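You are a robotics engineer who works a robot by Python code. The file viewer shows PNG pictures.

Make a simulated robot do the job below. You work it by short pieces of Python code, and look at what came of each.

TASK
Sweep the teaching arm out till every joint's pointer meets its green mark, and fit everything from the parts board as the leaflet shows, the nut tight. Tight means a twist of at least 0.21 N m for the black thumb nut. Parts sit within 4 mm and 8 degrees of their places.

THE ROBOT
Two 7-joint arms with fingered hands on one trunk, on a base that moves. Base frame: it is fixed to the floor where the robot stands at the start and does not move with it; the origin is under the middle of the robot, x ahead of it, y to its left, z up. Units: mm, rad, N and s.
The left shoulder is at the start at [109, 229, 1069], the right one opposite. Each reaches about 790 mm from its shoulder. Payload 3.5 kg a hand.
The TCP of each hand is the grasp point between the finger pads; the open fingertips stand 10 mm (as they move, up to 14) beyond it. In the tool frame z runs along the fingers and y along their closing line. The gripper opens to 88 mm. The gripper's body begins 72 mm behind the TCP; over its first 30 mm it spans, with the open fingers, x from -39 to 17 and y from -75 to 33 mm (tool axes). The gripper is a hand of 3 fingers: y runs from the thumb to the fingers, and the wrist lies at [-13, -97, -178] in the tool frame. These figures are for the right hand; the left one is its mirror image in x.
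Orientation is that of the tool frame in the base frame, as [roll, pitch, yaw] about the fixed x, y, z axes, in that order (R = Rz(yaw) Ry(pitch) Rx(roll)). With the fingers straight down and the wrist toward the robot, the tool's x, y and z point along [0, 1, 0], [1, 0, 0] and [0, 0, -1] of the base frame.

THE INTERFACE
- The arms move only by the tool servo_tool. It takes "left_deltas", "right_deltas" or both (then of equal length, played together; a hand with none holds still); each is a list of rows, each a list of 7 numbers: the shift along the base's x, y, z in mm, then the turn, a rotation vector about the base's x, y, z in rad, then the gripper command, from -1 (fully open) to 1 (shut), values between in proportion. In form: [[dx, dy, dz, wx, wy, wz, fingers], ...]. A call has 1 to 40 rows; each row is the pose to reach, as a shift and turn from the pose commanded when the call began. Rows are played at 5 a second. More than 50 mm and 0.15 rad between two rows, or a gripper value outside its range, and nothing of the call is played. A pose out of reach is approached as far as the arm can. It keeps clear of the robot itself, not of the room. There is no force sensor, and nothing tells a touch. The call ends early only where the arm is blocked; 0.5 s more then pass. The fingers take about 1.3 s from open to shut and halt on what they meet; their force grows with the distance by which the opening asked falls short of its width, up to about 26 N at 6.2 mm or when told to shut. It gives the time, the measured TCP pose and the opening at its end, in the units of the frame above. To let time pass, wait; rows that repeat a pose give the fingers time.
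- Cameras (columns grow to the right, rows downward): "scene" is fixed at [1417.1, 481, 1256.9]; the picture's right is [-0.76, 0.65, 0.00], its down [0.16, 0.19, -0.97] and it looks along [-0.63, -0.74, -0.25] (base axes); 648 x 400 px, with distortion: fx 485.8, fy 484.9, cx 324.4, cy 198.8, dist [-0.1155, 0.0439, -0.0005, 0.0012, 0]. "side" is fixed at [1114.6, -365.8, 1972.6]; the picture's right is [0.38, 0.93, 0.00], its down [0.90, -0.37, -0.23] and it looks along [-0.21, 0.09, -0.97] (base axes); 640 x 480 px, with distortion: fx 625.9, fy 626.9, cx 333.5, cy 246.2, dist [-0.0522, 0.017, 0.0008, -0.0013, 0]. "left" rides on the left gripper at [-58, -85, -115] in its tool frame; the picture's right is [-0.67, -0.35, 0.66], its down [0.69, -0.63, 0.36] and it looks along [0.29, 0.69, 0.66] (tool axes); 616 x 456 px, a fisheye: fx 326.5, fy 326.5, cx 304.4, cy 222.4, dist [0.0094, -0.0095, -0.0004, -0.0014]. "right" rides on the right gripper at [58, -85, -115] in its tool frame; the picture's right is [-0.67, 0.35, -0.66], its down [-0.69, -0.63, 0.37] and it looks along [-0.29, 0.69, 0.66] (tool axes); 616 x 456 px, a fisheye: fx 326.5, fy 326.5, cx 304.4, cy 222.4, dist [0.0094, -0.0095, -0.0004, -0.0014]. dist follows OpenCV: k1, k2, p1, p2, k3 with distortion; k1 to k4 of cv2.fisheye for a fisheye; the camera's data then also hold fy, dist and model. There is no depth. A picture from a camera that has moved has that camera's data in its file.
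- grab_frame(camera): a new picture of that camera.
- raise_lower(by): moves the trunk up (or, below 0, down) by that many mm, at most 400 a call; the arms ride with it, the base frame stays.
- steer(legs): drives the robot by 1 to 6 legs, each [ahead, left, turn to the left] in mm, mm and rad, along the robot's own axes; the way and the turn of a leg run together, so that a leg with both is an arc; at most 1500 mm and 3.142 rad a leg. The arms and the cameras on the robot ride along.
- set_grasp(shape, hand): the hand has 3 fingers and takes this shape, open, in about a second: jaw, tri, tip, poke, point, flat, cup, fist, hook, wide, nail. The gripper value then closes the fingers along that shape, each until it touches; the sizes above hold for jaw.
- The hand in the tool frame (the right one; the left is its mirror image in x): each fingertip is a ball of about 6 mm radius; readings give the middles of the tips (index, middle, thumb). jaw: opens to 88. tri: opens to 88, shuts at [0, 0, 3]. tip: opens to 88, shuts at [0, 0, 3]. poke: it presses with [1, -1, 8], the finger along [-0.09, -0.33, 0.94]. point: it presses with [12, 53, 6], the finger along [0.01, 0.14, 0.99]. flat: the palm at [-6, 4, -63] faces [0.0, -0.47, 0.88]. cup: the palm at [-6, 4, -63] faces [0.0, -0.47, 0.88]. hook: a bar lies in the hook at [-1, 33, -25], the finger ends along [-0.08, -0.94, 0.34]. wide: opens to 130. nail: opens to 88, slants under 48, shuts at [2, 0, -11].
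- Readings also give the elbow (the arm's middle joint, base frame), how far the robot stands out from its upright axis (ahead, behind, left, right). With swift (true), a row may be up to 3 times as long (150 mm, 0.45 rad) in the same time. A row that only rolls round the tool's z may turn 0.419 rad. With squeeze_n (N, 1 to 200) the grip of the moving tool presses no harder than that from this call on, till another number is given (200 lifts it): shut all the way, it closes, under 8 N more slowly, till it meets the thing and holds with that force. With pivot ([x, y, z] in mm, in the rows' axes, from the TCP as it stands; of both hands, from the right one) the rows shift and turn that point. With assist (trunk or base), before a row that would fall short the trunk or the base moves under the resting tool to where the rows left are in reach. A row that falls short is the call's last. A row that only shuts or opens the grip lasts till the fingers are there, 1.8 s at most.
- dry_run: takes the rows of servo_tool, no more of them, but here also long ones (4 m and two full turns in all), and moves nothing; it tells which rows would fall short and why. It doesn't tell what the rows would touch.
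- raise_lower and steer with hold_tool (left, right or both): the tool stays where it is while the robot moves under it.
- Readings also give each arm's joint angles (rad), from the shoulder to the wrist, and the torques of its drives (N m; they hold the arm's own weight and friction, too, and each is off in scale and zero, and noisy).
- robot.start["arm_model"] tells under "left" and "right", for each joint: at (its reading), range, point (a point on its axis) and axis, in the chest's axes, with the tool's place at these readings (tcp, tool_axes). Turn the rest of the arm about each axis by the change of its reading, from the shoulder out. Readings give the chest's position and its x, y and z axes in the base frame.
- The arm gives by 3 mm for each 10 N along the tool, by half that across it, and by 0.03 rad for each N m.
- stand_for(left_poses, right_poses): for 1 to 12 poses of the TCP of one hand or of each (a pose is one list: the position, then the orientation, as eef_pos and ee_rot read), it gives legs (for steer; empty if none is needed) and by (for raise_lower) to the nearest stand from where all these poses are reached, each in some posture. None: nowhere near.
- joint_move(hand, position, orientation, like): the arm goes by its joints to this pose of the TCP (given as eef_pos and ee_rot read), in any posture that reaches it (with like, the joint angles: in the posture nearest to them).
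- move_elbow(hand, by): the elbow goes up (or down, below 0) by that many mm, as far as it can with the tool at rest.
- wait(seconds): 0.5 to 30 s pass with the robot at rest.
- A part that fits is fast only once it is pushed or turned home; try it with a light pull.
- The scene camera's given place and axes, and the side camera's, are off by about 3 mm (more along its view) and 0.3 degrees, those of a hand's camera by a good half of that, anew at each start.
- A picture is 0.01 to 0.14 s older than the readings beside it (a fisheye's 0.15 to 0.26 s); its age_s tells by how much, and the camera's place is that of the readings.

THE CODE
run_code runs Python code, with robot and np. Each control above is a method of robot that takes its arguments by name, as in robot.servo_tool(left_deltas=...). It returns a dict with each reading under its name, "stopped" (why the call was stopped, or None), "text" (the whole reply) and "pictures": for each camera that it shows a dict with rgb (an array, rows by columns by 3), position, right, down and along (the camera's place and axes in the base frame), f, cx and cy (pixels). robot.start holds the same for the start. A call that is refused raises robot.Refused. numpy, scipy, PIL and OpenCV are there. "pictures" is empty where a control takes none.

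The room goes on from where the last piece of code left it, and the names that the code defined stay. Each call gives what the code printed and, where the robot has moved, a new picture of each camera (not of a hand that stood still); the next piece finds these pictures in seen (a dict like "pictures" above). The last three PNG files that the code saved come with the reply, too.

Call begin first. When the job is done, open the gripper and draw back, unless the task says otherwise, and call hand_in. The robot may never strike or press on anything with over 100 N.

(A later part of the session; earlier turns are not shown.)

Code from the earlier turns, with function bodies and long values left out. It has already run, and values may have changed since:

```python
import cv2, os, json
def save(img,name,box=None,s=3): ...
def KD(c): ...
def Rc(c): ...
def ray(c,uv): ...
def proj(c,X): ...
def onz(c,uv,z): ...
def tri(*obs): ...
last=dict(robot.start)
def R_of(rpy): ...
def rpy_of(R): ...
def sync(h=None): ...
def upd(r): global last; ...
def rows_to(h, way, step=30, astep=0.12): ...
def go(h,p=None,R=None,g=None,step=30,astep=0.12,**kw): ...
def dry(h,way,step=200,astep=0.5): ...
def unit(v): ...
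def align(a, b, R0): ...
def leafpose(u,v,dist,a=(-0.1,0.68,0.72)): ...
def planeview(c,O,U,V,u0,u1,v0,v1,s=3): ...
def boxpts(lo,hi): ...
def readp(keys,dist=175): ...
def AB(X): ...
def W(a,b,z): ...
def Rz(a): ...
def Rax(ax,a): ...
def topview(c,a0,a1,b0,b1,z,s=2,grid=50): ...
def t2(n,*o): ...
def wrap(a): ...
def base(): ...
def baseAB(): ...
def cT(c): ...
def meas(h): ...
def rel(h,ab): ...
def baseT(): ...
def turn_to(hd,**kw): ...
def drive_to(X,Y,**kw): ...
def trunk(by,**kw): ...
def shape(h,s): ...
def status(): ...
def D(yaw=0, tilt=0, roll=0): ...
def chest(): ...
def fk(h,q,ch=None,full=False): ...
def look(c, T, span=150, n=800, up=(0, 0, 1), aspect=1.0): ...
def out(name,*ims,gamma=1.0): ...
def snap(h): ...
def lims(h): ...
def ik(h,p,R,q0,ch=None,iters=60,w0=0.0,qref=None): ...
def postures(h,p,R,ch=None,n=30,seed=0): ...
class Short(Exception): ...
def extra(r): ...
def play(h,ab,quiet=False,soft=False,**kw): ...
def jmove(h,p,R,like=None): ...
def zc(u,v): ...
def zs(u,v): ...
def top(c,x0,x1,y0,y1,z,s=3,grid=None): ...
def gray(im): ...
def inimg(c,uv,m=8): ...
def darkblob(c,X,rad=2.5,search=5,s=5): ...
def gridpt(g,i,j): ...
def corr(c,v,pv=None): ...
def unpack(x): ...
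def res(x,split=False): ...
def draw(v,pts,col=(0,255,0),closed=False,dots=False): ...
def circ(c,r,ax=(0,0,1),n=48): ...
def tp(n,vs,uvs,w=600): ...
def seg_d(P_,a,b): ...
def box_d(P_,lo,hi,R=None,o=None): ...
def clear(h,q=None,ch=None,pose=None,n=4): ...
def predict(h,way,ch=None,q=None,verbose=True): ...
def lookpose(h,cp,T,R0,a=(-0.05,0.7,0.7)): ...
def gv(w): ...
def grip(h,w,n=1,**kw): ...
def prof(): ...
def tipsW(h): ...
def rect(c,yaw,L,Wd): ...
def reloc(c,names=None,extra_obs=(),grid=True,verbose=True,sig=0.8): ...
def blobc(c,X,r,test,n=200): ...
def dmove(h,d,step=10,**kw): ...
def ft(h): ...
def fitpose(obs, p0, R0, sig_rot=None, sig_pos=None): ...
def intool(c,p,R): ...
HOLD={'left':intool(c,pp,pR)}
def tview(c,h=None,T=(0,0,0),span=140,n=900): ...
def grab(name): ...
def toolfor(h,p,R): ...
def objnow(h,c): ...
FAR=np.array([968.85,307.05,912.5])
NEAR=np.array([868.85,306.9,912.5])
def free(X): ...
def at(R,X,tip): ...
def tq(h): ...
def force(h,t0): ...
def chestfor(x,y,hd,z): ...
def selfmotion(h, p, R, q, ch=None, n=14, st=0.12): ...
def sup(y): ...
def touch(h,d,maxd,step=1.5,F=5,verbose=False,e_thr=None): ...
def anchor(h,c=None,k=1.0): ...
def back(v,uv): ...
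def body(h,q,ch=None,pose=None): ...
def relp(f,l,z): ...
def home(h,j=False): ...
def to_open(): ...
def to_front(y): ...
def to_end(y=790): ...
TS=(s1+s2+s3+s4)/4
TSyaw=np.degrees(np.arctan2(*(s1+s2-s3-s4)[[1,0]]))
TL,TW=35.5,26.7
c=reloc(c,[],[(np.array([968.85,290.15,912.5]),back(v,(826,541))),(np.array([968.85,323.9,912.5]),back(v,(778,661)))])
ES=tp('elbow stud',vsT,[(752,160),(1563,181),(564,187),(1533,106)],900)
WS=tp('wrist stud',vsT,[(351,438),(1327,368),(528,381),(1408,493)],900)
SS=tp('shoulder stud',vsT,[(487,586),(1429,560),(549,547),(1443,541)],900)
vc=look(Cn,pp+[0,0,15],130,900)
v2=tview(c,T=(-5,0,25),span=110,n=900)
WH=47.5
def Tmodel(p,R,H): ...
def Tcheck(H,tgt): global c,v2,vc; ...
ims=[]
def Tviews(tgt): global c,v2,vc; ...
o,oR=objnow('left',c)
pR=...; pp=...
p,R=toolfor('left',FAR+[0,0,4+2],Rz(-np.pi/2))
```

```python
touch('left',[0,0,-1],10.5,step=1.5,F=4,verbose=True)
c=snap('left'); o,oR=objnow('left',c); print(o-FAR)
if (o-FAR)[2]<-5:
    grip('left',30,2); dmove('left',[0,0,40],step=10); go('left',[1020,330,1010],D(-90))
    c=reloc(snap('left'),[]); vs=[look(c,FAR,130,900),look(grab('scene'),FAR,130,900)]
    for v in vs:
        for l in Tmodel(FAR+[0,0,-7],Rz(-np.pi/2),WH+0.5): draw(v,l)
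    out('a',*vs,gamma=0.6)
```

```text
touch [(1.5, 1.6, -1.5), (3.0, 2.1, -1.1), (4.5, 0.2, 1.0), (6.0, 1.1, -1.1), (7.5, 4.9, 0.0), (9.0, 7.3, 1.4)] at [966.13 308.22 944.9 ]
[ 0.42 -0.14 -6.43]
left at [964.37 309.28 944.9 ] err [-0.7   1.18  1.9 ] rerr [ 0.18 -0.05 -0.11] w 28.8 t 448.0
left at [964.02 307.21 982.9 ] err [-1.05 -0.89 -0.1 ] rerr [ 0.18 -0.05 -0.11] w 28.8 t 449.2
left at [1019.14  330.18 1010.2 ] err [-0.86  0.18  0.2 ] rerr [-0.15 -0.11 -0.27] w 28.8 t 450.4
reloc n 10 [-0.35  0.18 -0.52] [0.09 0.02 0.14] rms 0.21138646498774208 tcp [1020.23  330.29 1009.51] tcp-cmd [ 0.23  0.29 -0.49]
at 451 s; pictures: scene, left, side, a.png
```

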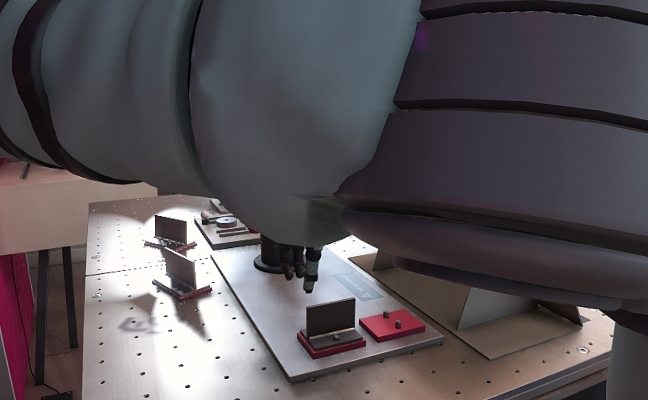

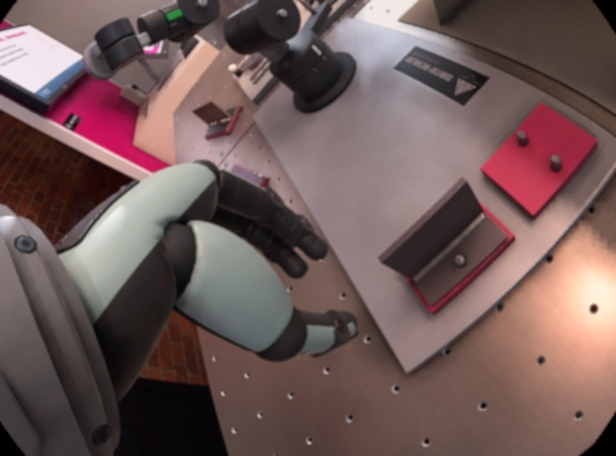

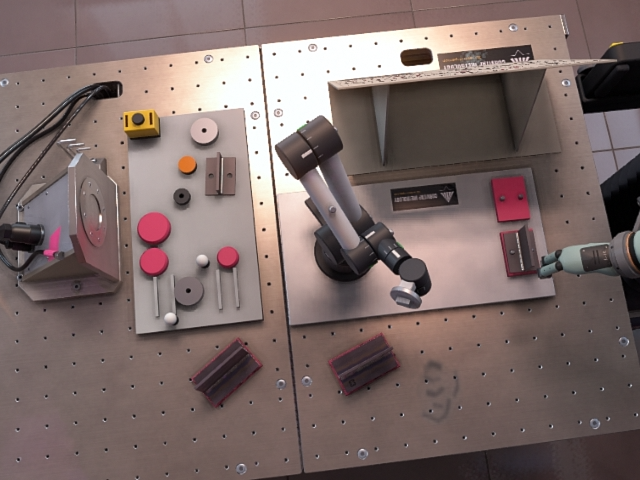

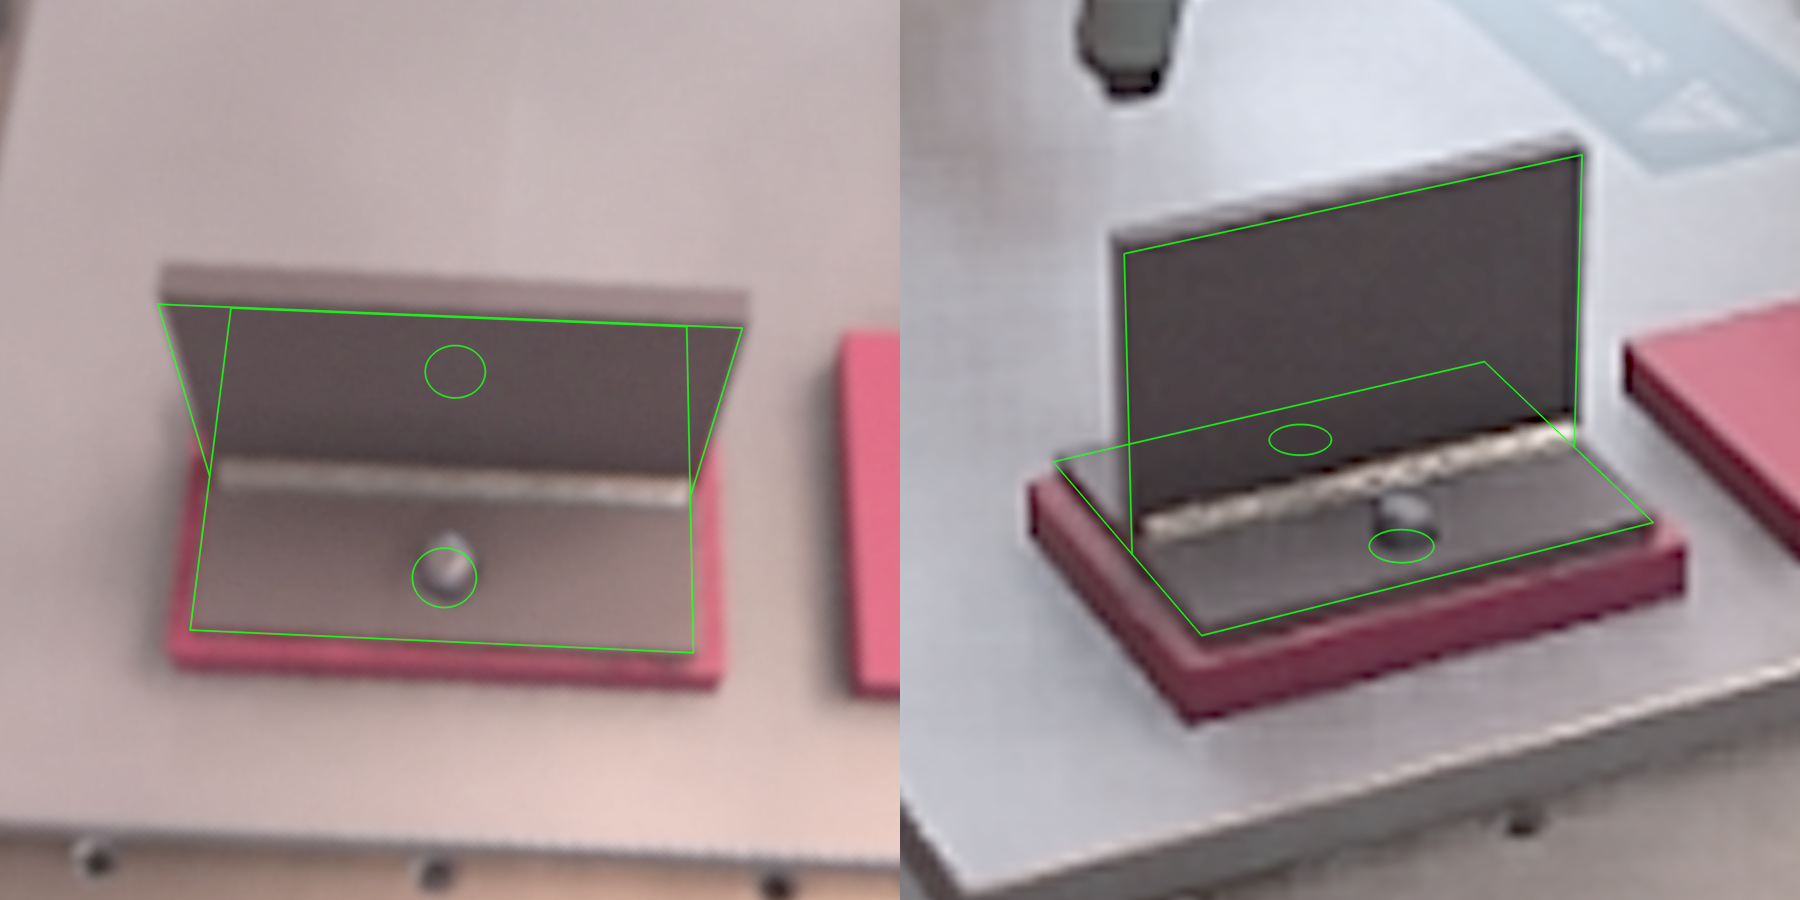

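```python
go('left',[1080,350,1150],step=40); home('left'); to_open(); to_front(-520); trunk(-130); status()
R=D(-90+TSyaw)
predict('left',[([700,-260,1100],D(-60)),([760,-215,1000],R),(TS+[0,0,18],R)])
predict('left',[([700,-260,1100],D(-60)),([760,-215,1000],R@Rax([1,0,0],0.0)),(TS+[0,0,18],Rax(R[:,1],np.radians(20))@R)])
predict('left',[([700,-260,1100],D(-60)),([760,-215,1000],R@Rax([1,0,0],0.0)),(TS+[0,0,18],Rax(R[:,1],np.radians(-20))@R)])
```

```text
left at [1079.03  348.79 1149.1 ] err [-0.97 -1.21 -0.9 ] rerr [-0.26 -0.11 -0.27] w 28.8 t 452.3
left at [1096.57  355.13 1387.7 ] err [-1.62 -2.14 -0.6 ] rerr [0.04 0.17 0.07] w 28.8 t 454.3
base [ 866.69 1107.44  -89.93]
base [ 402.74 1121.75  -89.93]
base [ 135.06 1004.68  -90.28]
base [ 128.41 1002.47    1.34]
Traceback (most recent call last):
  File "code79", line 2, in <module>
    go('left',[1080,350,1150],step=40); home('left'); to_open(); to_front(-520); trunk(-130); status()
                                                                 ~~~~~~~~^^^^^^
  File "code65", line 10, in to_front
    drive_to(130,y); drive_to(222,y)
    ~~~~~~~~^^^^^^^
  File "code14", line 17, in drive_to
    r=upd(robot.steer(legs=[[float(d@[np.cos(h),np.sin(h)]),float(d@[-np.sin(h),np.cos(h)]),0]],**kw)); sync(); print('base',baseT()); return r
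          ~~~~~~~~~~~^^^^^^^^^^^^^^^^^^^^^^^^^^^^^^^^^^^^^^^^^^^^^^^^^^^^^^^^^^^^^^^^^^^^^^^^^^^^^^^^
Refused: -1522.0961571585253 is not a number from -1500 to 1500
at 467 s; pictures: scene, right, left, side
```

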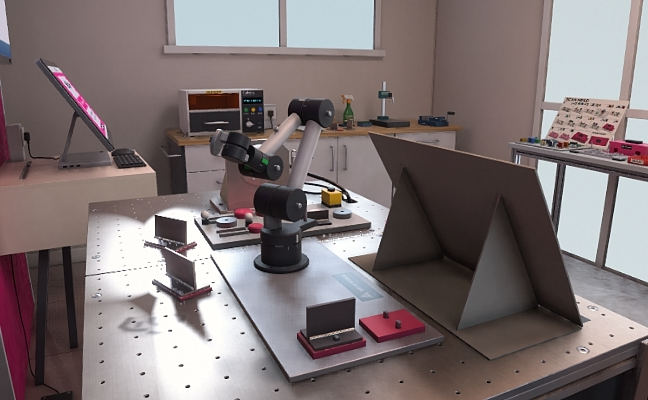

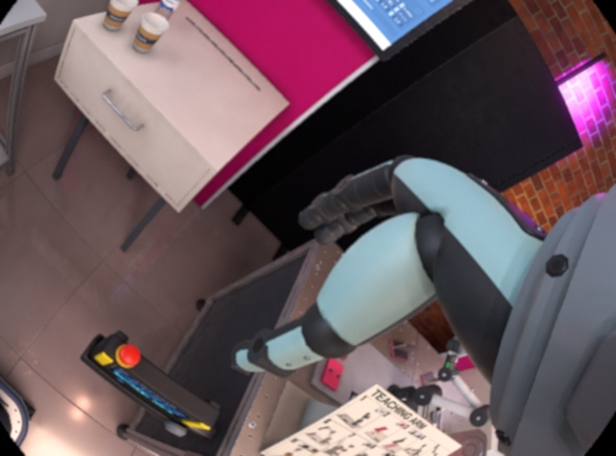

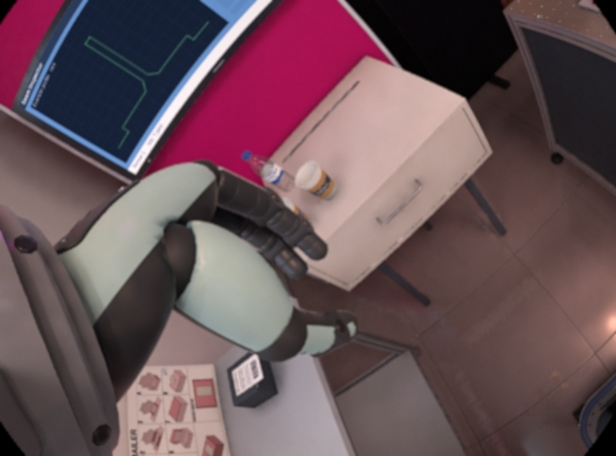

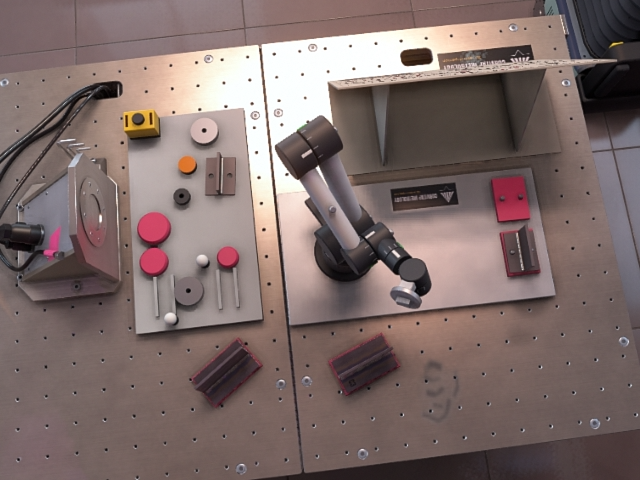

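```python
def to_front(y):
    if baseT()[1]-y>800: drive_to(130,(baseT()[1]+y)/2); turn_to(0)
    drive_to(130,y); 
    if abs(baseT()[2])>0.7: turn_to(0)
    drive_to(222,y)
def to_end(y=790):
    y0=baseT()[1]; drive_to(130,y0)
    if 1000-y0>800: drive_to(120,(1000+y0)/2)
    drive_to(130,1000); turn_to(-90); drive_to(500,1130); drive_to(865,1100); drive_to(883,y)
n_=np.array([-0.5,0.866,0])
TARM=[([932,-2,890],[932,-2,975],42),(SS-n_*8,SS-n_*88,31),(SS-n_*27,ES-n_*27,17),(ES-n_*8,ES-n_*85,28),(ES-n_*66,WS-n_*64,15),(WS-n_*8,WS-n_*80,22),(WS-n_*25,[1030,65,1140],25),([1030,65,1140],[1070,55,1152],30),([932,-2,955],[850,-49,955],18)]
to_front(-520); trunk(-130); status()
R=D(-90+TSyaw)
for a in (0,20,-20):
    predict('left',[([700,-260,1100],D(-60)),([760,-215,1000],Rax(R[:,1],np.radians(a))@R),(TS+[0,0,18],None)])
```

```text
base [129.8  253.32   1.28]
base [127.05 253.48   0.19]
base [ 125.93 -525.61    0.31]
base [ 230.13 -518.71    0.19]
chest [ 256.9  -517.43 1109.5 ] [-189.0, 266.0]
left [ 670.57 -305.46 1258.8 ] w 28.8 jaw elbow [ 445.02  -64.3  1289.6 ] q [2.32, 1.456, -1.196, 1.93, 2.375, -2.033, 1.7]
right [ 663.58 -730.83 1254.4 ] w 72.3 jaw elbow [ 439.93 -974.07 1291.9 ] q [2.321, 1.482, -1.189, 1.967, 2.388, -2.037, 1.712]
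base [ 229.62 -518.75    0.19] chest [ 256.9  -517.43 1109.5 ] [-189.0, 266.0]
pred left err 0.0 margin 0.05 q [ 1.27  1.23 -1.01  1.29  2.69 -1.7  -0.87] elbow [ 510.    -49.33 1101.02] [(16, 'fore', 'tarm'), (20, 'fingers', 'table'), (22, 'wrist', 'tarm'), (25, 'thumb', 'table')]
pred left err 0.0 margin 0.28 q [ 1.1   1.41 -0.91  1.6   2.48 -1.22 -1.18] elbow [ 458.08  -13.5  1107.2 ] [(21, 'fingers', 'table'), (25, 'thumb', 'table'), (45, 'fore', 'leaflet'), (66, 'wrist', 'leaflet')]
pred left err 130.7 margin 0.0 q [ 1.26  0.88 -0.62  0.84  2.85 -2.55 -0.24] elbow [ 563.34 -118.64 1053.99] [(-26, 'fore', 'tarm'), (-20, 'wrist', 'tarm'), (19, 'fingers', 'table'), (25, 'thumb', 'table')]
at 479 s; pictures: scene, right, left, side
```

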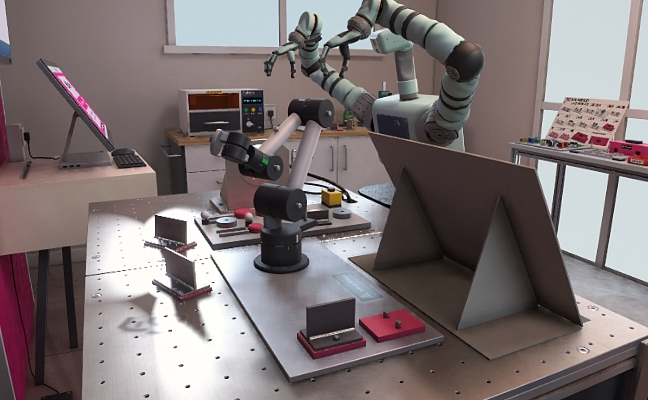

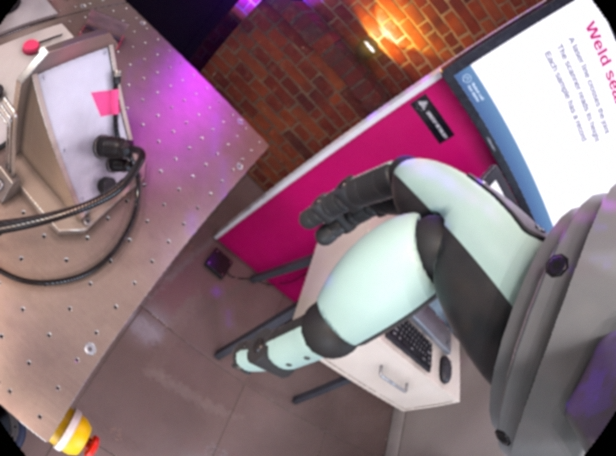

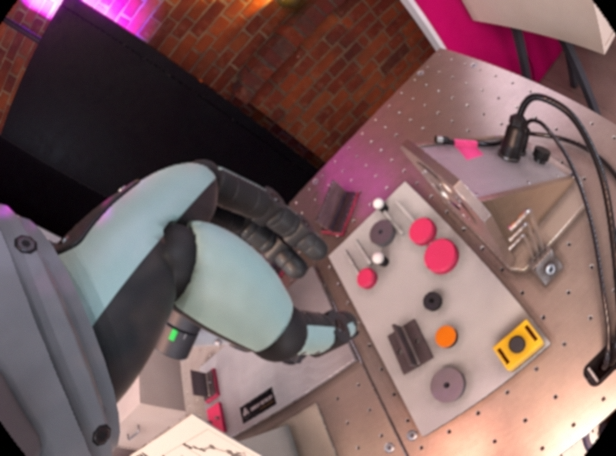

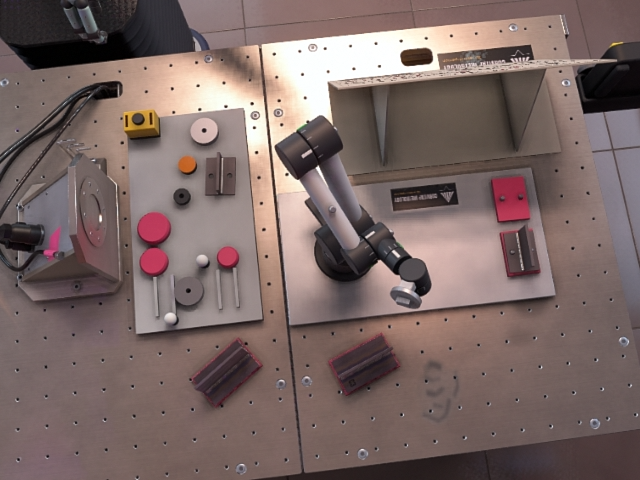

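```python
R8=Rax(R[:,1],np.radians(8))@R
predict('left',[([660,-260,1100],D(-60)),([680,-215,965],R8),(TS+[0,0,45],None),(TS+[0,0,18],None)])
go('left',[660,-260,1100],D(-60),gv(28),step=40); anchor('left')
go('left',[680,-215,965],R8); print(clear('left'))
go('left',TS+[-15,1,45],R8,step=20); print(clear('left'))
c=reloc(snap('left'),['nut','w2']); anchor('left',c,0.8)
v=look(c,TS+[0,0,15],140,900)
for l in Tmodel(TS,Rz(np.radians(-90+TSyaw)),27.5): draw(v,l)
out('a',v,gamma=0.8)
```

```text
pred left err 0.0 margin 0.17 q [ 1.3   1.34 -1.12  1.43  2.65 -1.44 -1.06] elbow [ 489.82  -33.35 1119.86] [(20, 'fingers', 'table'), (25, 'thumb', 'table'), (43, 'fore', 'leaflet'), (43, 'fore', 'tarm')]
left at [ 662.  -258.2 1098.4] err [ 2.   1.8 -1.6] rerr [-0.07 -0.17 -0.36] w 28.4 t 481.5
left at [ 678.44 -215.88  963.9 ] err [-1.56 -0.88 -1.1 ] rerr [0.21 0.07 0.46] w 28.4 t 483.3
[(69, 'fingers', 'table'), (74, 'thumb', 'table'), (81, 'fore', 'leaflet'), (87, 'wrist', 'leaflet')]
left at [ 752.95 -210.27  944.7 ] err [-0.04 -0.8  -0.25] rerr [0.17 0.25 0.34] w 28.3 t 485.2
[(48, 'fore', 'leaflet'), (50, 'fingers', 'table'), (55, 'fore', 'tarm'), (55, 'thumb', 'table')]
reloc n 11 [-0.35 -0.89 -0.17] [ 0.04 -0.06 -0.07] rms 0.23608796587054204 tcp [ 752.78 -210.79  944.72] tcp-cmd [-0.21 -1.33 -0.24]
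at 486 s; pictures: scene, left, side, a.png
```

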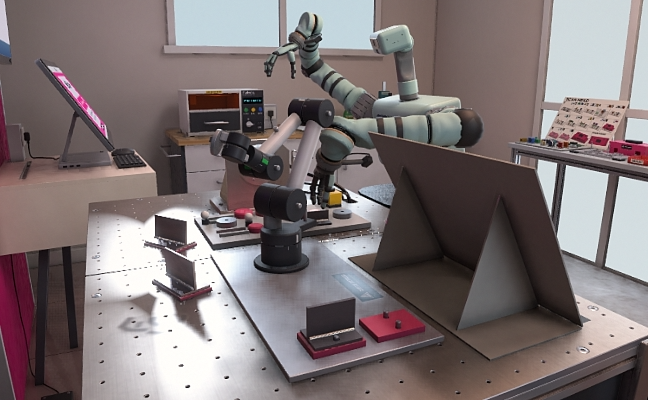

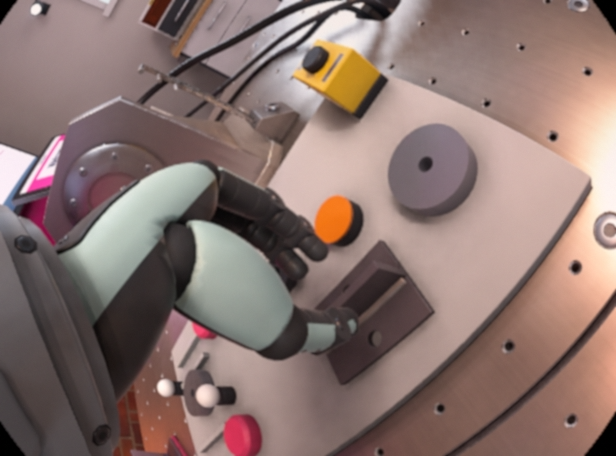

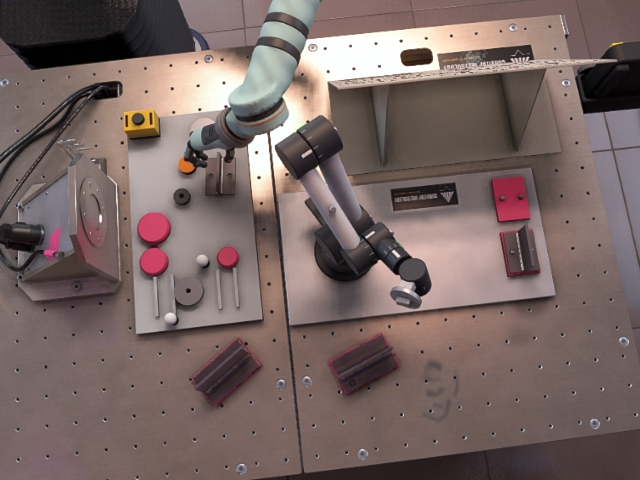

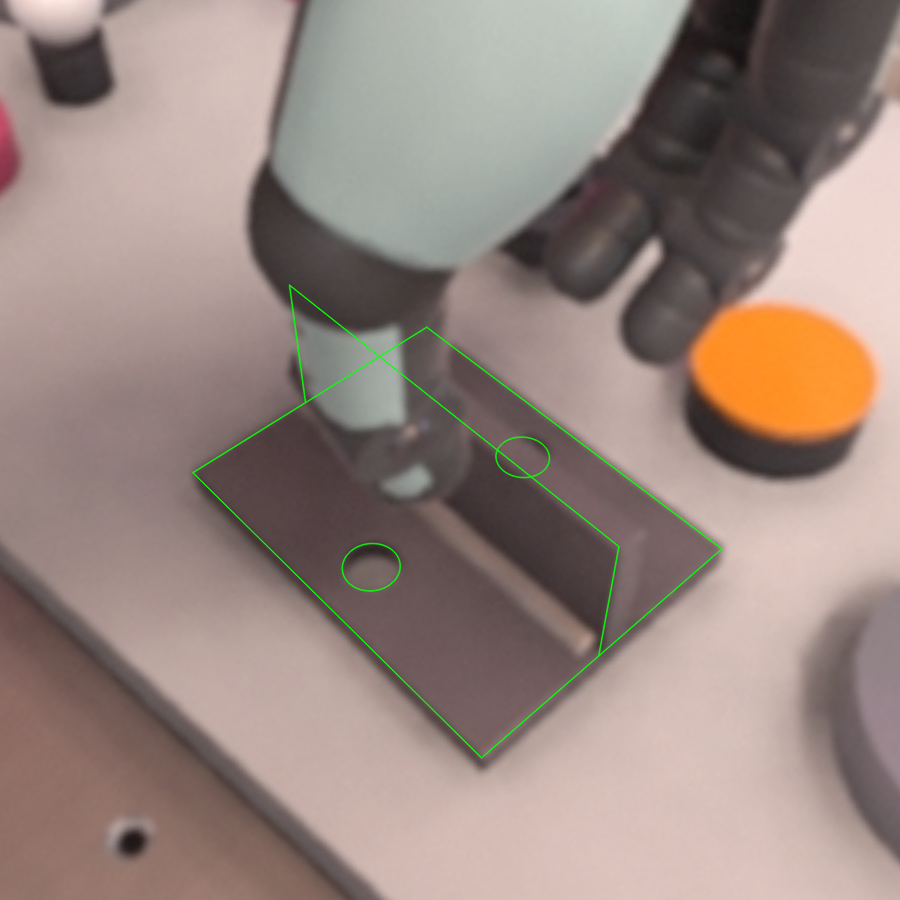

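```python
go('left',TS+[-1,0,32],step=8); go('left',TS+[-1,0,19.5],step=6)
grip('left',0,1,squeeze_n=9); ft('left')
dmove('left',[0,0,28],step=6); ft('left')
c0=snap('left')
go('left',[690,-225,975],step=15); go('left',[660,-270,1100],Rax(D(-60)[:,1],np.radians(8))@D(-60),step=25,astep=0.1)
go('left',relp(440,215,1250),Rax(D(0,0)[:,1],np.radians(8))@D(0,0),step=25,astep=0.1); ft('left')
c=snap('left'); out('a',tview(c0,T=(0,0,10),n=800),tview(c,T=(0,0,10),n=800),gamma=0.7)
```

```text
left at [ 767.41 -211.03  932.7 ] err [ 0.43 -0.57  0.75] rerr [-0.01  0.12  0.07] w 28.3 t 486.8
left at [ 767.28 -210.55  919.3 ] err [ 0.29 -0.09 -0.15] rerr [-0.01  0.12  0.07] w 28.3 t 487.6
left at [ 767.29 -210.97  919.7 ] err [ 0.3  -0.5   0.25] rerr [-0.01  0.12  0.07] w 1.6 t 489.3
left tips [[-6.4, 5.6, 4.1], [8.7, 5.9, 3.2], [0.2, -7.2, 1.6]] w 1.6 tq [14.19, 8.6, 4.71, -0.97, 0.14, 0.1, 0.08]
left at [ 769.03 -211.61  947.2 ] err [ 2.05 -1.15 -0.25] rerr [-0.01  0.12  0.07] w 0.0 t 490.7
left tips [[-4.9, 4.8, 4.1], [10.5, 5.9, 3.4], [-0.2, -8.4, 2.2]] w 0.0 tq [16.01, 8.85, 5.67, -0.97, 0.49, 0.44, 0.04]
left at [ 692.09 -224.37  977.3 ] err [2.09 0.63 2.3 ] rerr [-0.13  0.01 -0.01] w 0.0 t 492.9
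left at [ 662.84 -270.65 1100.7 ] err [ 2.84 -0.65  0.7 ] rerr [ 0.08 -0.44 -0.09] w 0.0 t 495.2
left at [ 670.3  -301.59 1250.3 ] err [1.4  0.69 0.3 ] rerr [ 0.08 -0.03  0.14] w 0.0 t 498.0
left tips [[-4.6, 4.1, 3.7], [8.8, 5.7, 3.3], [1.9, -7.6, 2.5]] w 0.0 tq [10.99, -0.53, 4.24, -4.09, -0.37, 0.01, 0.01]
at 499 s; pictures: scene, left, side, a.png
```

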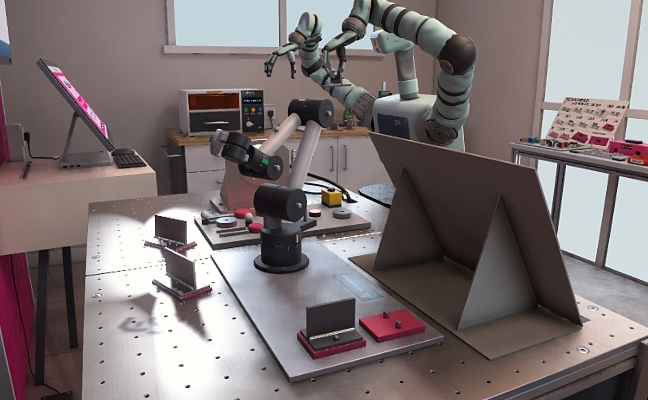

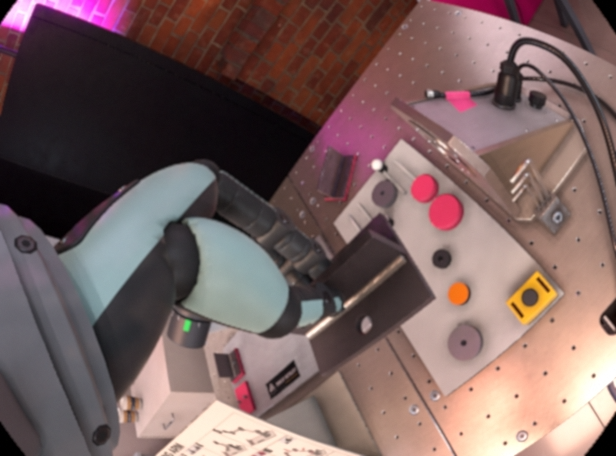

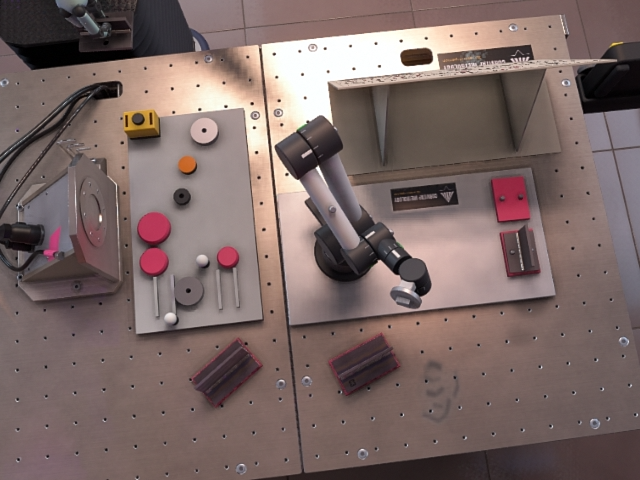

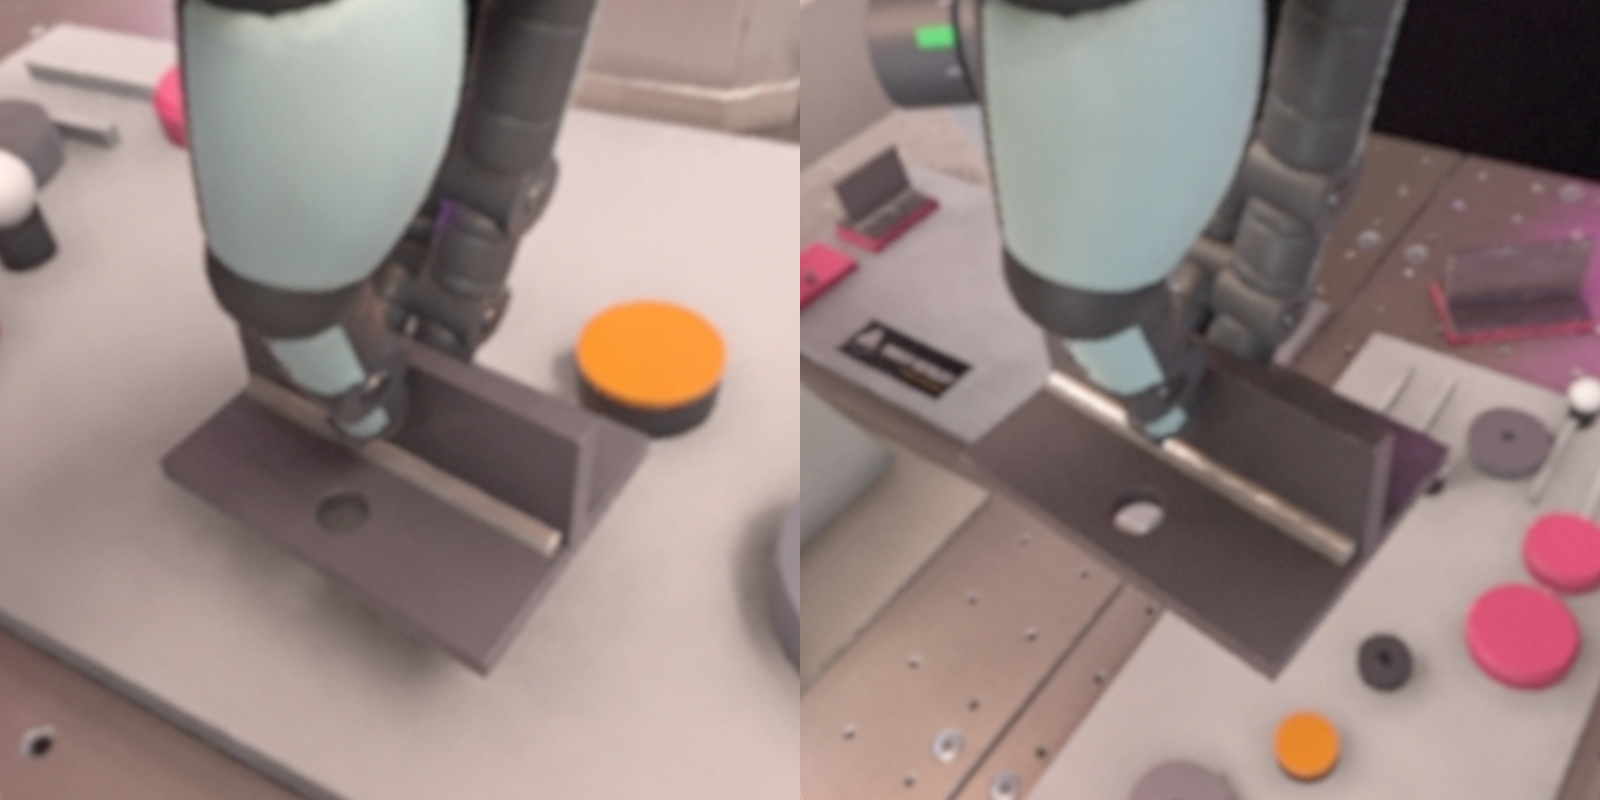

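```python
trunk(130); to_end(800); ft('left')
Rr=Rax(D(-90)[:,1],np.radians(8))@D(-90)
predict('left',[([940,370,1060],Rr),([880,345,960],Rr),([868,307,925],Rr)])
go('left',[940,370,1060],Rr,step=35); anchor('left')
go('left',[885,345,960],step=20); print(clear('left'))
HOLD['left']=(np.array([0,0,19.5]),Rr.T@Rz(-np.pi/2))
robot.wait(seconds=0.5); Tviews(NEAR)
```

```text
chest [ 217.31 -517.16 1242.3 ] [-319.0, 136.0]
base [ 128.89 -520.29    0.25]
base [121.84 239.62   0.36]
base [142.45 999.19  -0.78]
base [136.95 996.59 -91.42]
base [ 505.39 1128.93  -91.82]
base [ 869.3  1099.35  -92.57]
base [882.36 801.12 -92.17]
left tips [[-5.6, 5.0, 4.1], [10.2, 5.9, 2.4], [-0.3, -8.5, 2.7]] w 0.0 tq [12.49, -0.23, 4.11, -4.74, -0.31, 0.07, 0.1]
pred left err 0.0 margin 0.35 q [ 1.56  0.39 -1.75  1.56  1.29 -1.51  2.19] elbow [1106.74  445.   1236.63] [(27, 'fingers', 'table'), (32, 'thumb', 'table'), (45, 'cam', 'sup2'), (65, 'cam', 'leaflet')]
left at [ 941.07  367.74 1059.3 ] err [ 1.07 -2.26 -0.7 ] rerr [ 0.15 -0.31 -0.02] w 1.0 t 525.9
left at [884.54 346.44 960.4 ] err [-0.46  1.44  0.4 ] rerr [-0.06 -0.06  0.11] w 1.0 t 527.7
[(63, 'fingers', 'table'), (68, 'thumb', 'table'), (70, 'cam', 'leaflet'), (78, 'cam', 'sup2')]
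reloc n 4 [-0.91 -0.69 -0.37] [-0.01  0.01  0.02] rms 0.09310024742174199 tcp [883.11 344.67 959.08] tcp-cmd [-1.89 -0.33 -0.92]
at 528 s; pictures: scene, right, left, side, a.png
```

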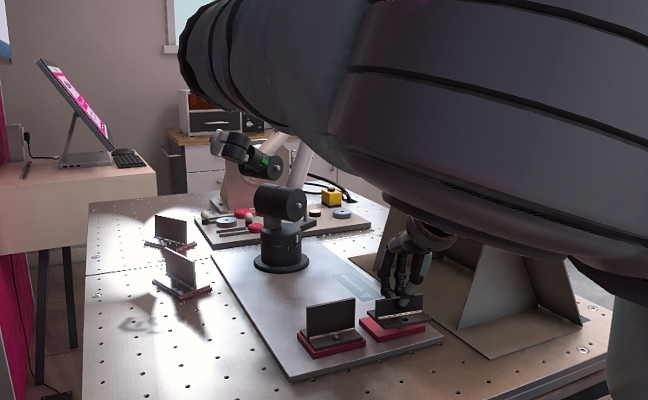

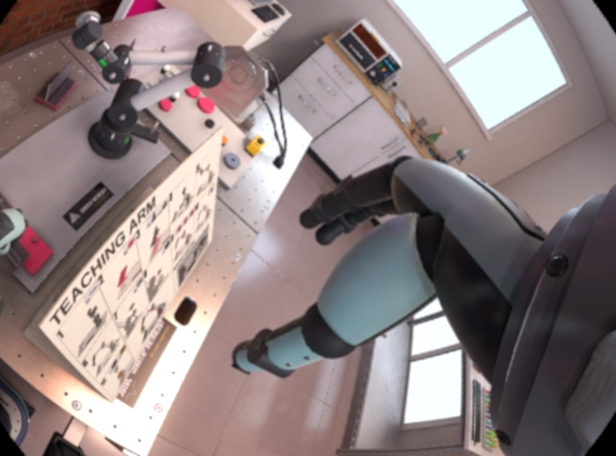

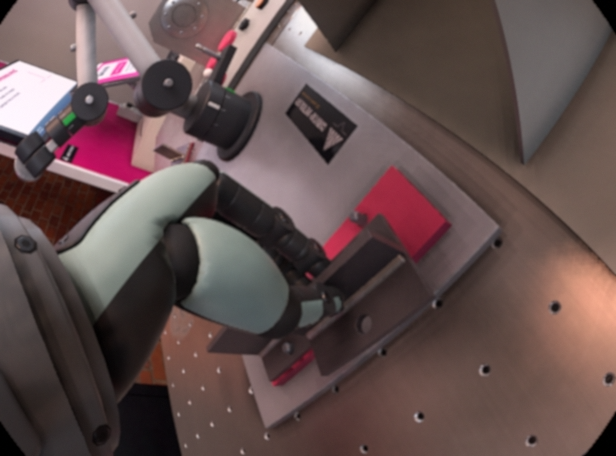

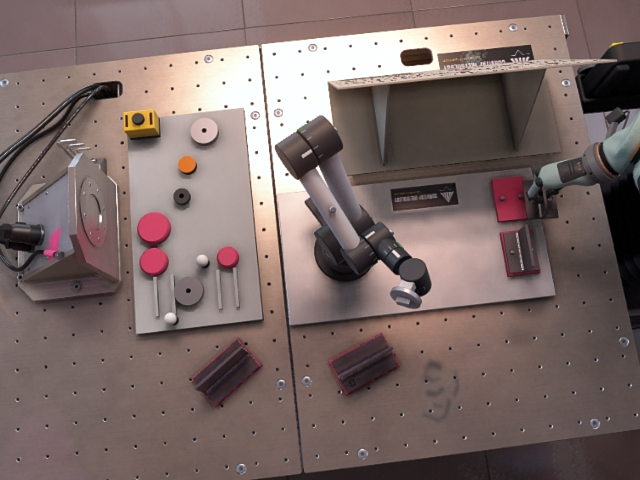

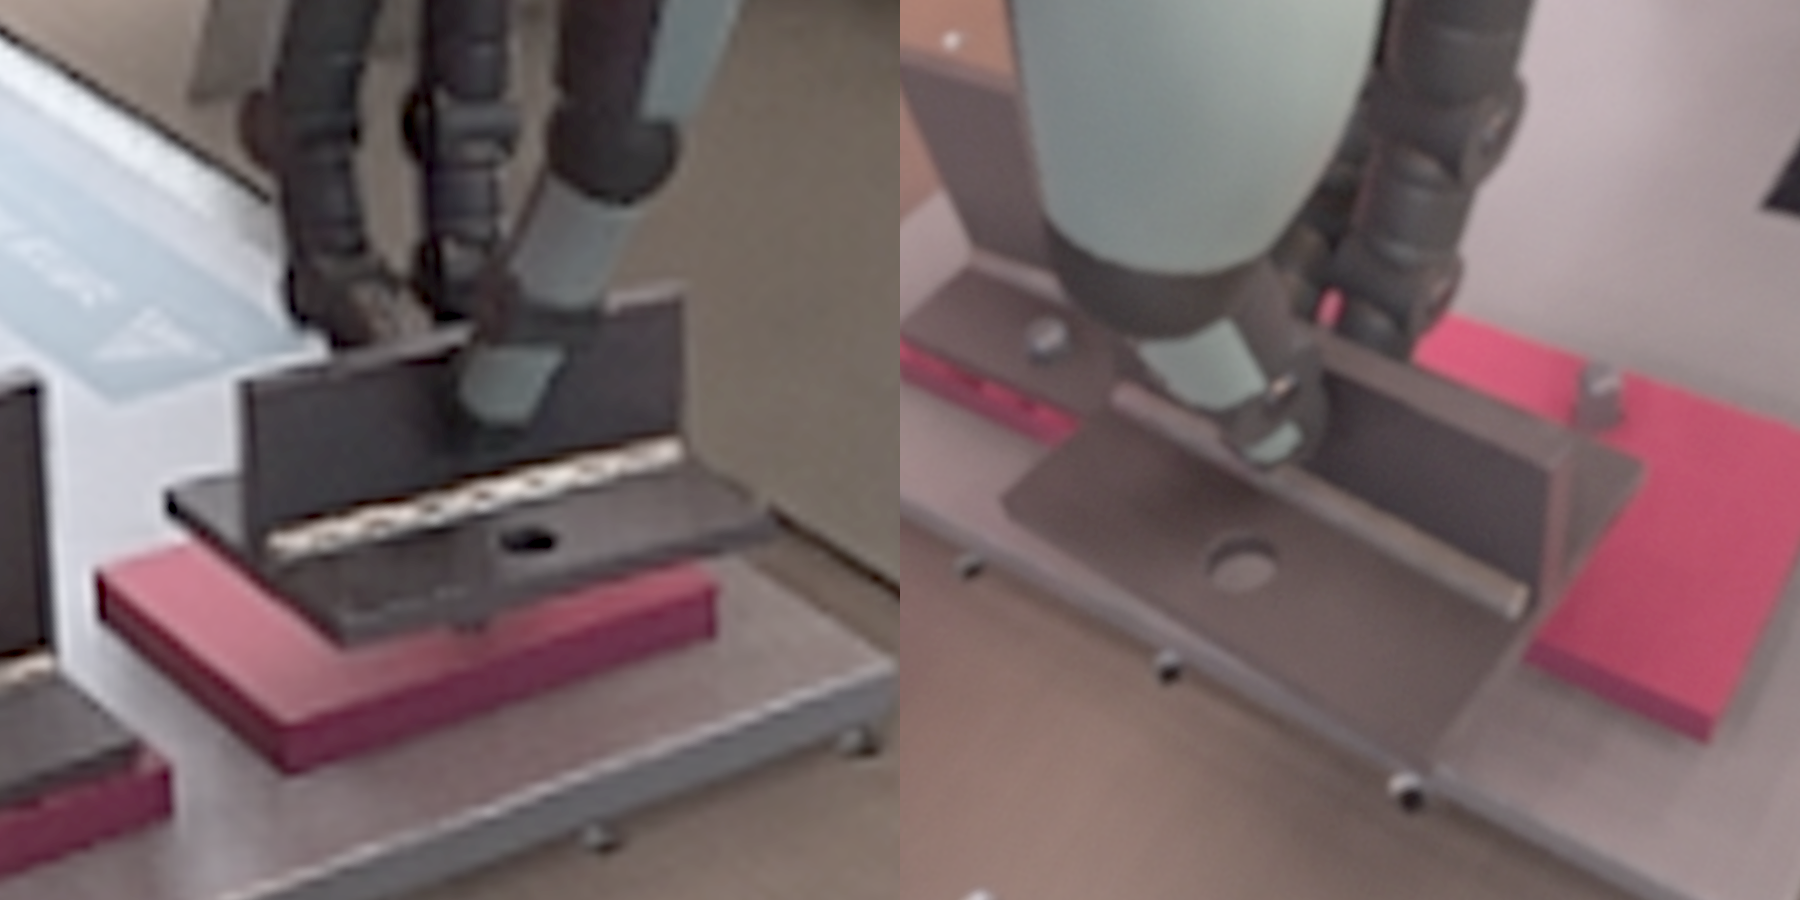

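```python
o,oR=objnow('left',c); H2=27.0
pp,pR=fitpose([(v2,(-TW,TL,0),(100,495)),(v2,(-TW,-TL,0),(529,761)),(v2,(TW,-TL,0),(743,461)),(v2,(-17,0,0),(343,563)),(v2,(-2.5,-TL,H2),(650,470)),
  (vc,(-17,0,0),(527,541)),(vc,(-TW,-TL,0),(772,513)),(vc,(-TW,TL,0),(340,620)),(vc,(-2.5,TL,H2),(256,384)),(vc,(-2.5,-TL,H2),(686,299)),(vc,(TW,TL,0),(165,488))],o,oR)
HOLD['left']=intool(c,pp,pR); anchor('left',c,0.8)
p,R=toolfor('left',NEAR+[0,0,4+12],Rz(-np.pi/2)); go('left',p,R,step=12,astep=0.05)
p,R=toolfor('left',NEAR+[0,0,4+3],Rz(-np.pi/2)); go('left',p,R,step=4)
Tcheck(H2,NEAR); print(clear('left'))
```

```text
fit p [884.78 346.9  936.88] rpy [  2.47   3.31 -93.53] res mm [0.69 0.23 0.84 0.34 0.11 0.38 0.67 0.23 0.58 1.34 0.53]
left at [869.37 306.25 951.4 ] err [1.09 0.39 0.56] rerr [0.34 0.33 0.05] w 1.0 t 529.5
left at [869.6 305.8 941.7] err [ 1.32 -0.06 -0.14] rerr [0.23 0.32 0.04] w 1.0 t 530.4
reloc n 1 [-1.04 -0.67 -0.15] [-0.01  0.01  0.02] rms 0.06725716450978456 tcp [868.96 304.65 942.15] tcp-cmd [ 0.68 -1.2   0.31]
obj-target [ 0.55 -1.12  7.31] [ -0.34   0.22 -89.98]
[(46, 'fingers', 'table'), (50, 'thumb', 'table'), (55, 'cam', 'sup2'), (67, 'cam', 'leaflet')]
at 531 s; pictures: scene, left, side, a.png
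```

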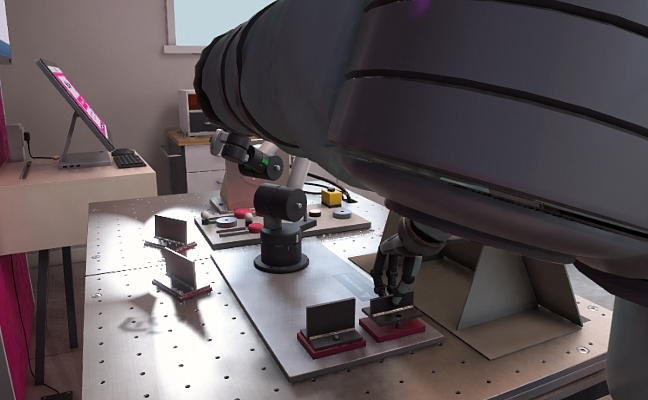

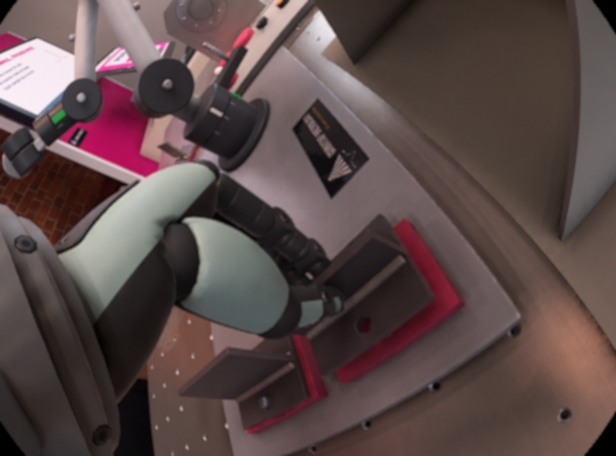

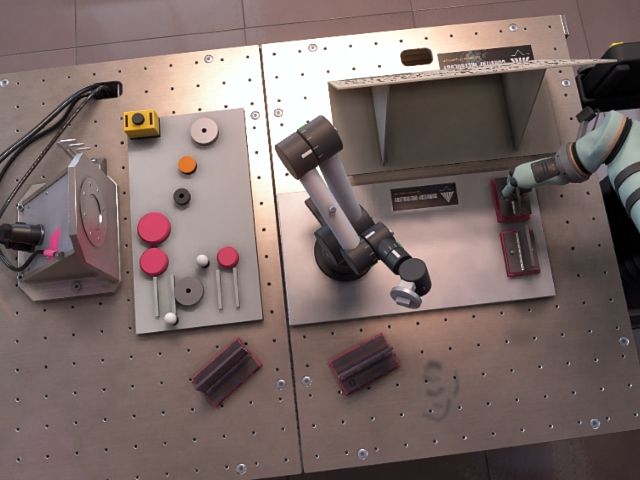

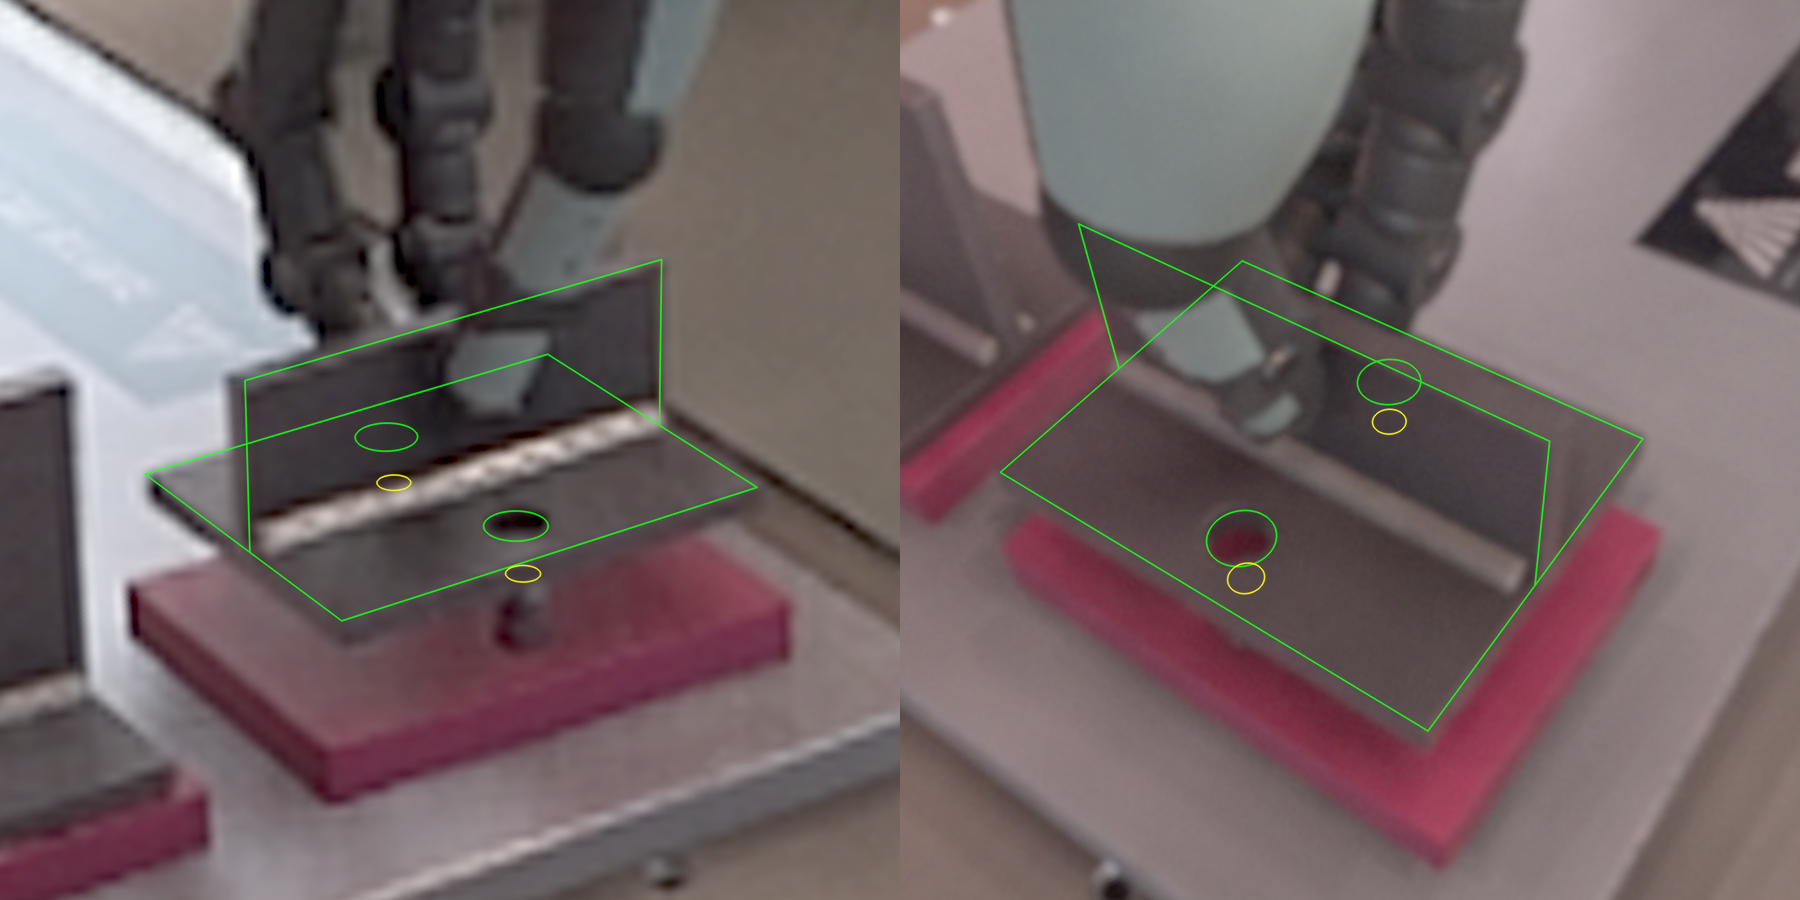

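```python
dmove('left',[-0.5,0.8,-1]); dmove('left',[0,0,-6],step=3); Tcheck(H2,NEAR)
```

```text
left at [869.46 306.28 941.7 ] err [ 1.68 -0.38  0.86] rerr [0.22 0.43 0.04] w 1.0 t 531.3
left at [868.96 305.51 936.1 ] err [ 1.17 -1.15  1.26] rerr [0.23 0.32 0.04] w 1.0 t 532.0
reloc n 1 [-1.12 -0.38 -0.14] [-0.01  0.01  0.02] rms 0.05692766974228707 tcp [867.99 305.72 935.55] tcp-cmd [ 0.21 -0.94  0.71]
obj-target [-0.43 -0.05  0.71] [ -0.36   0.24 -89.94]
at 533 s; pictures: scene, left, side, a.png
```

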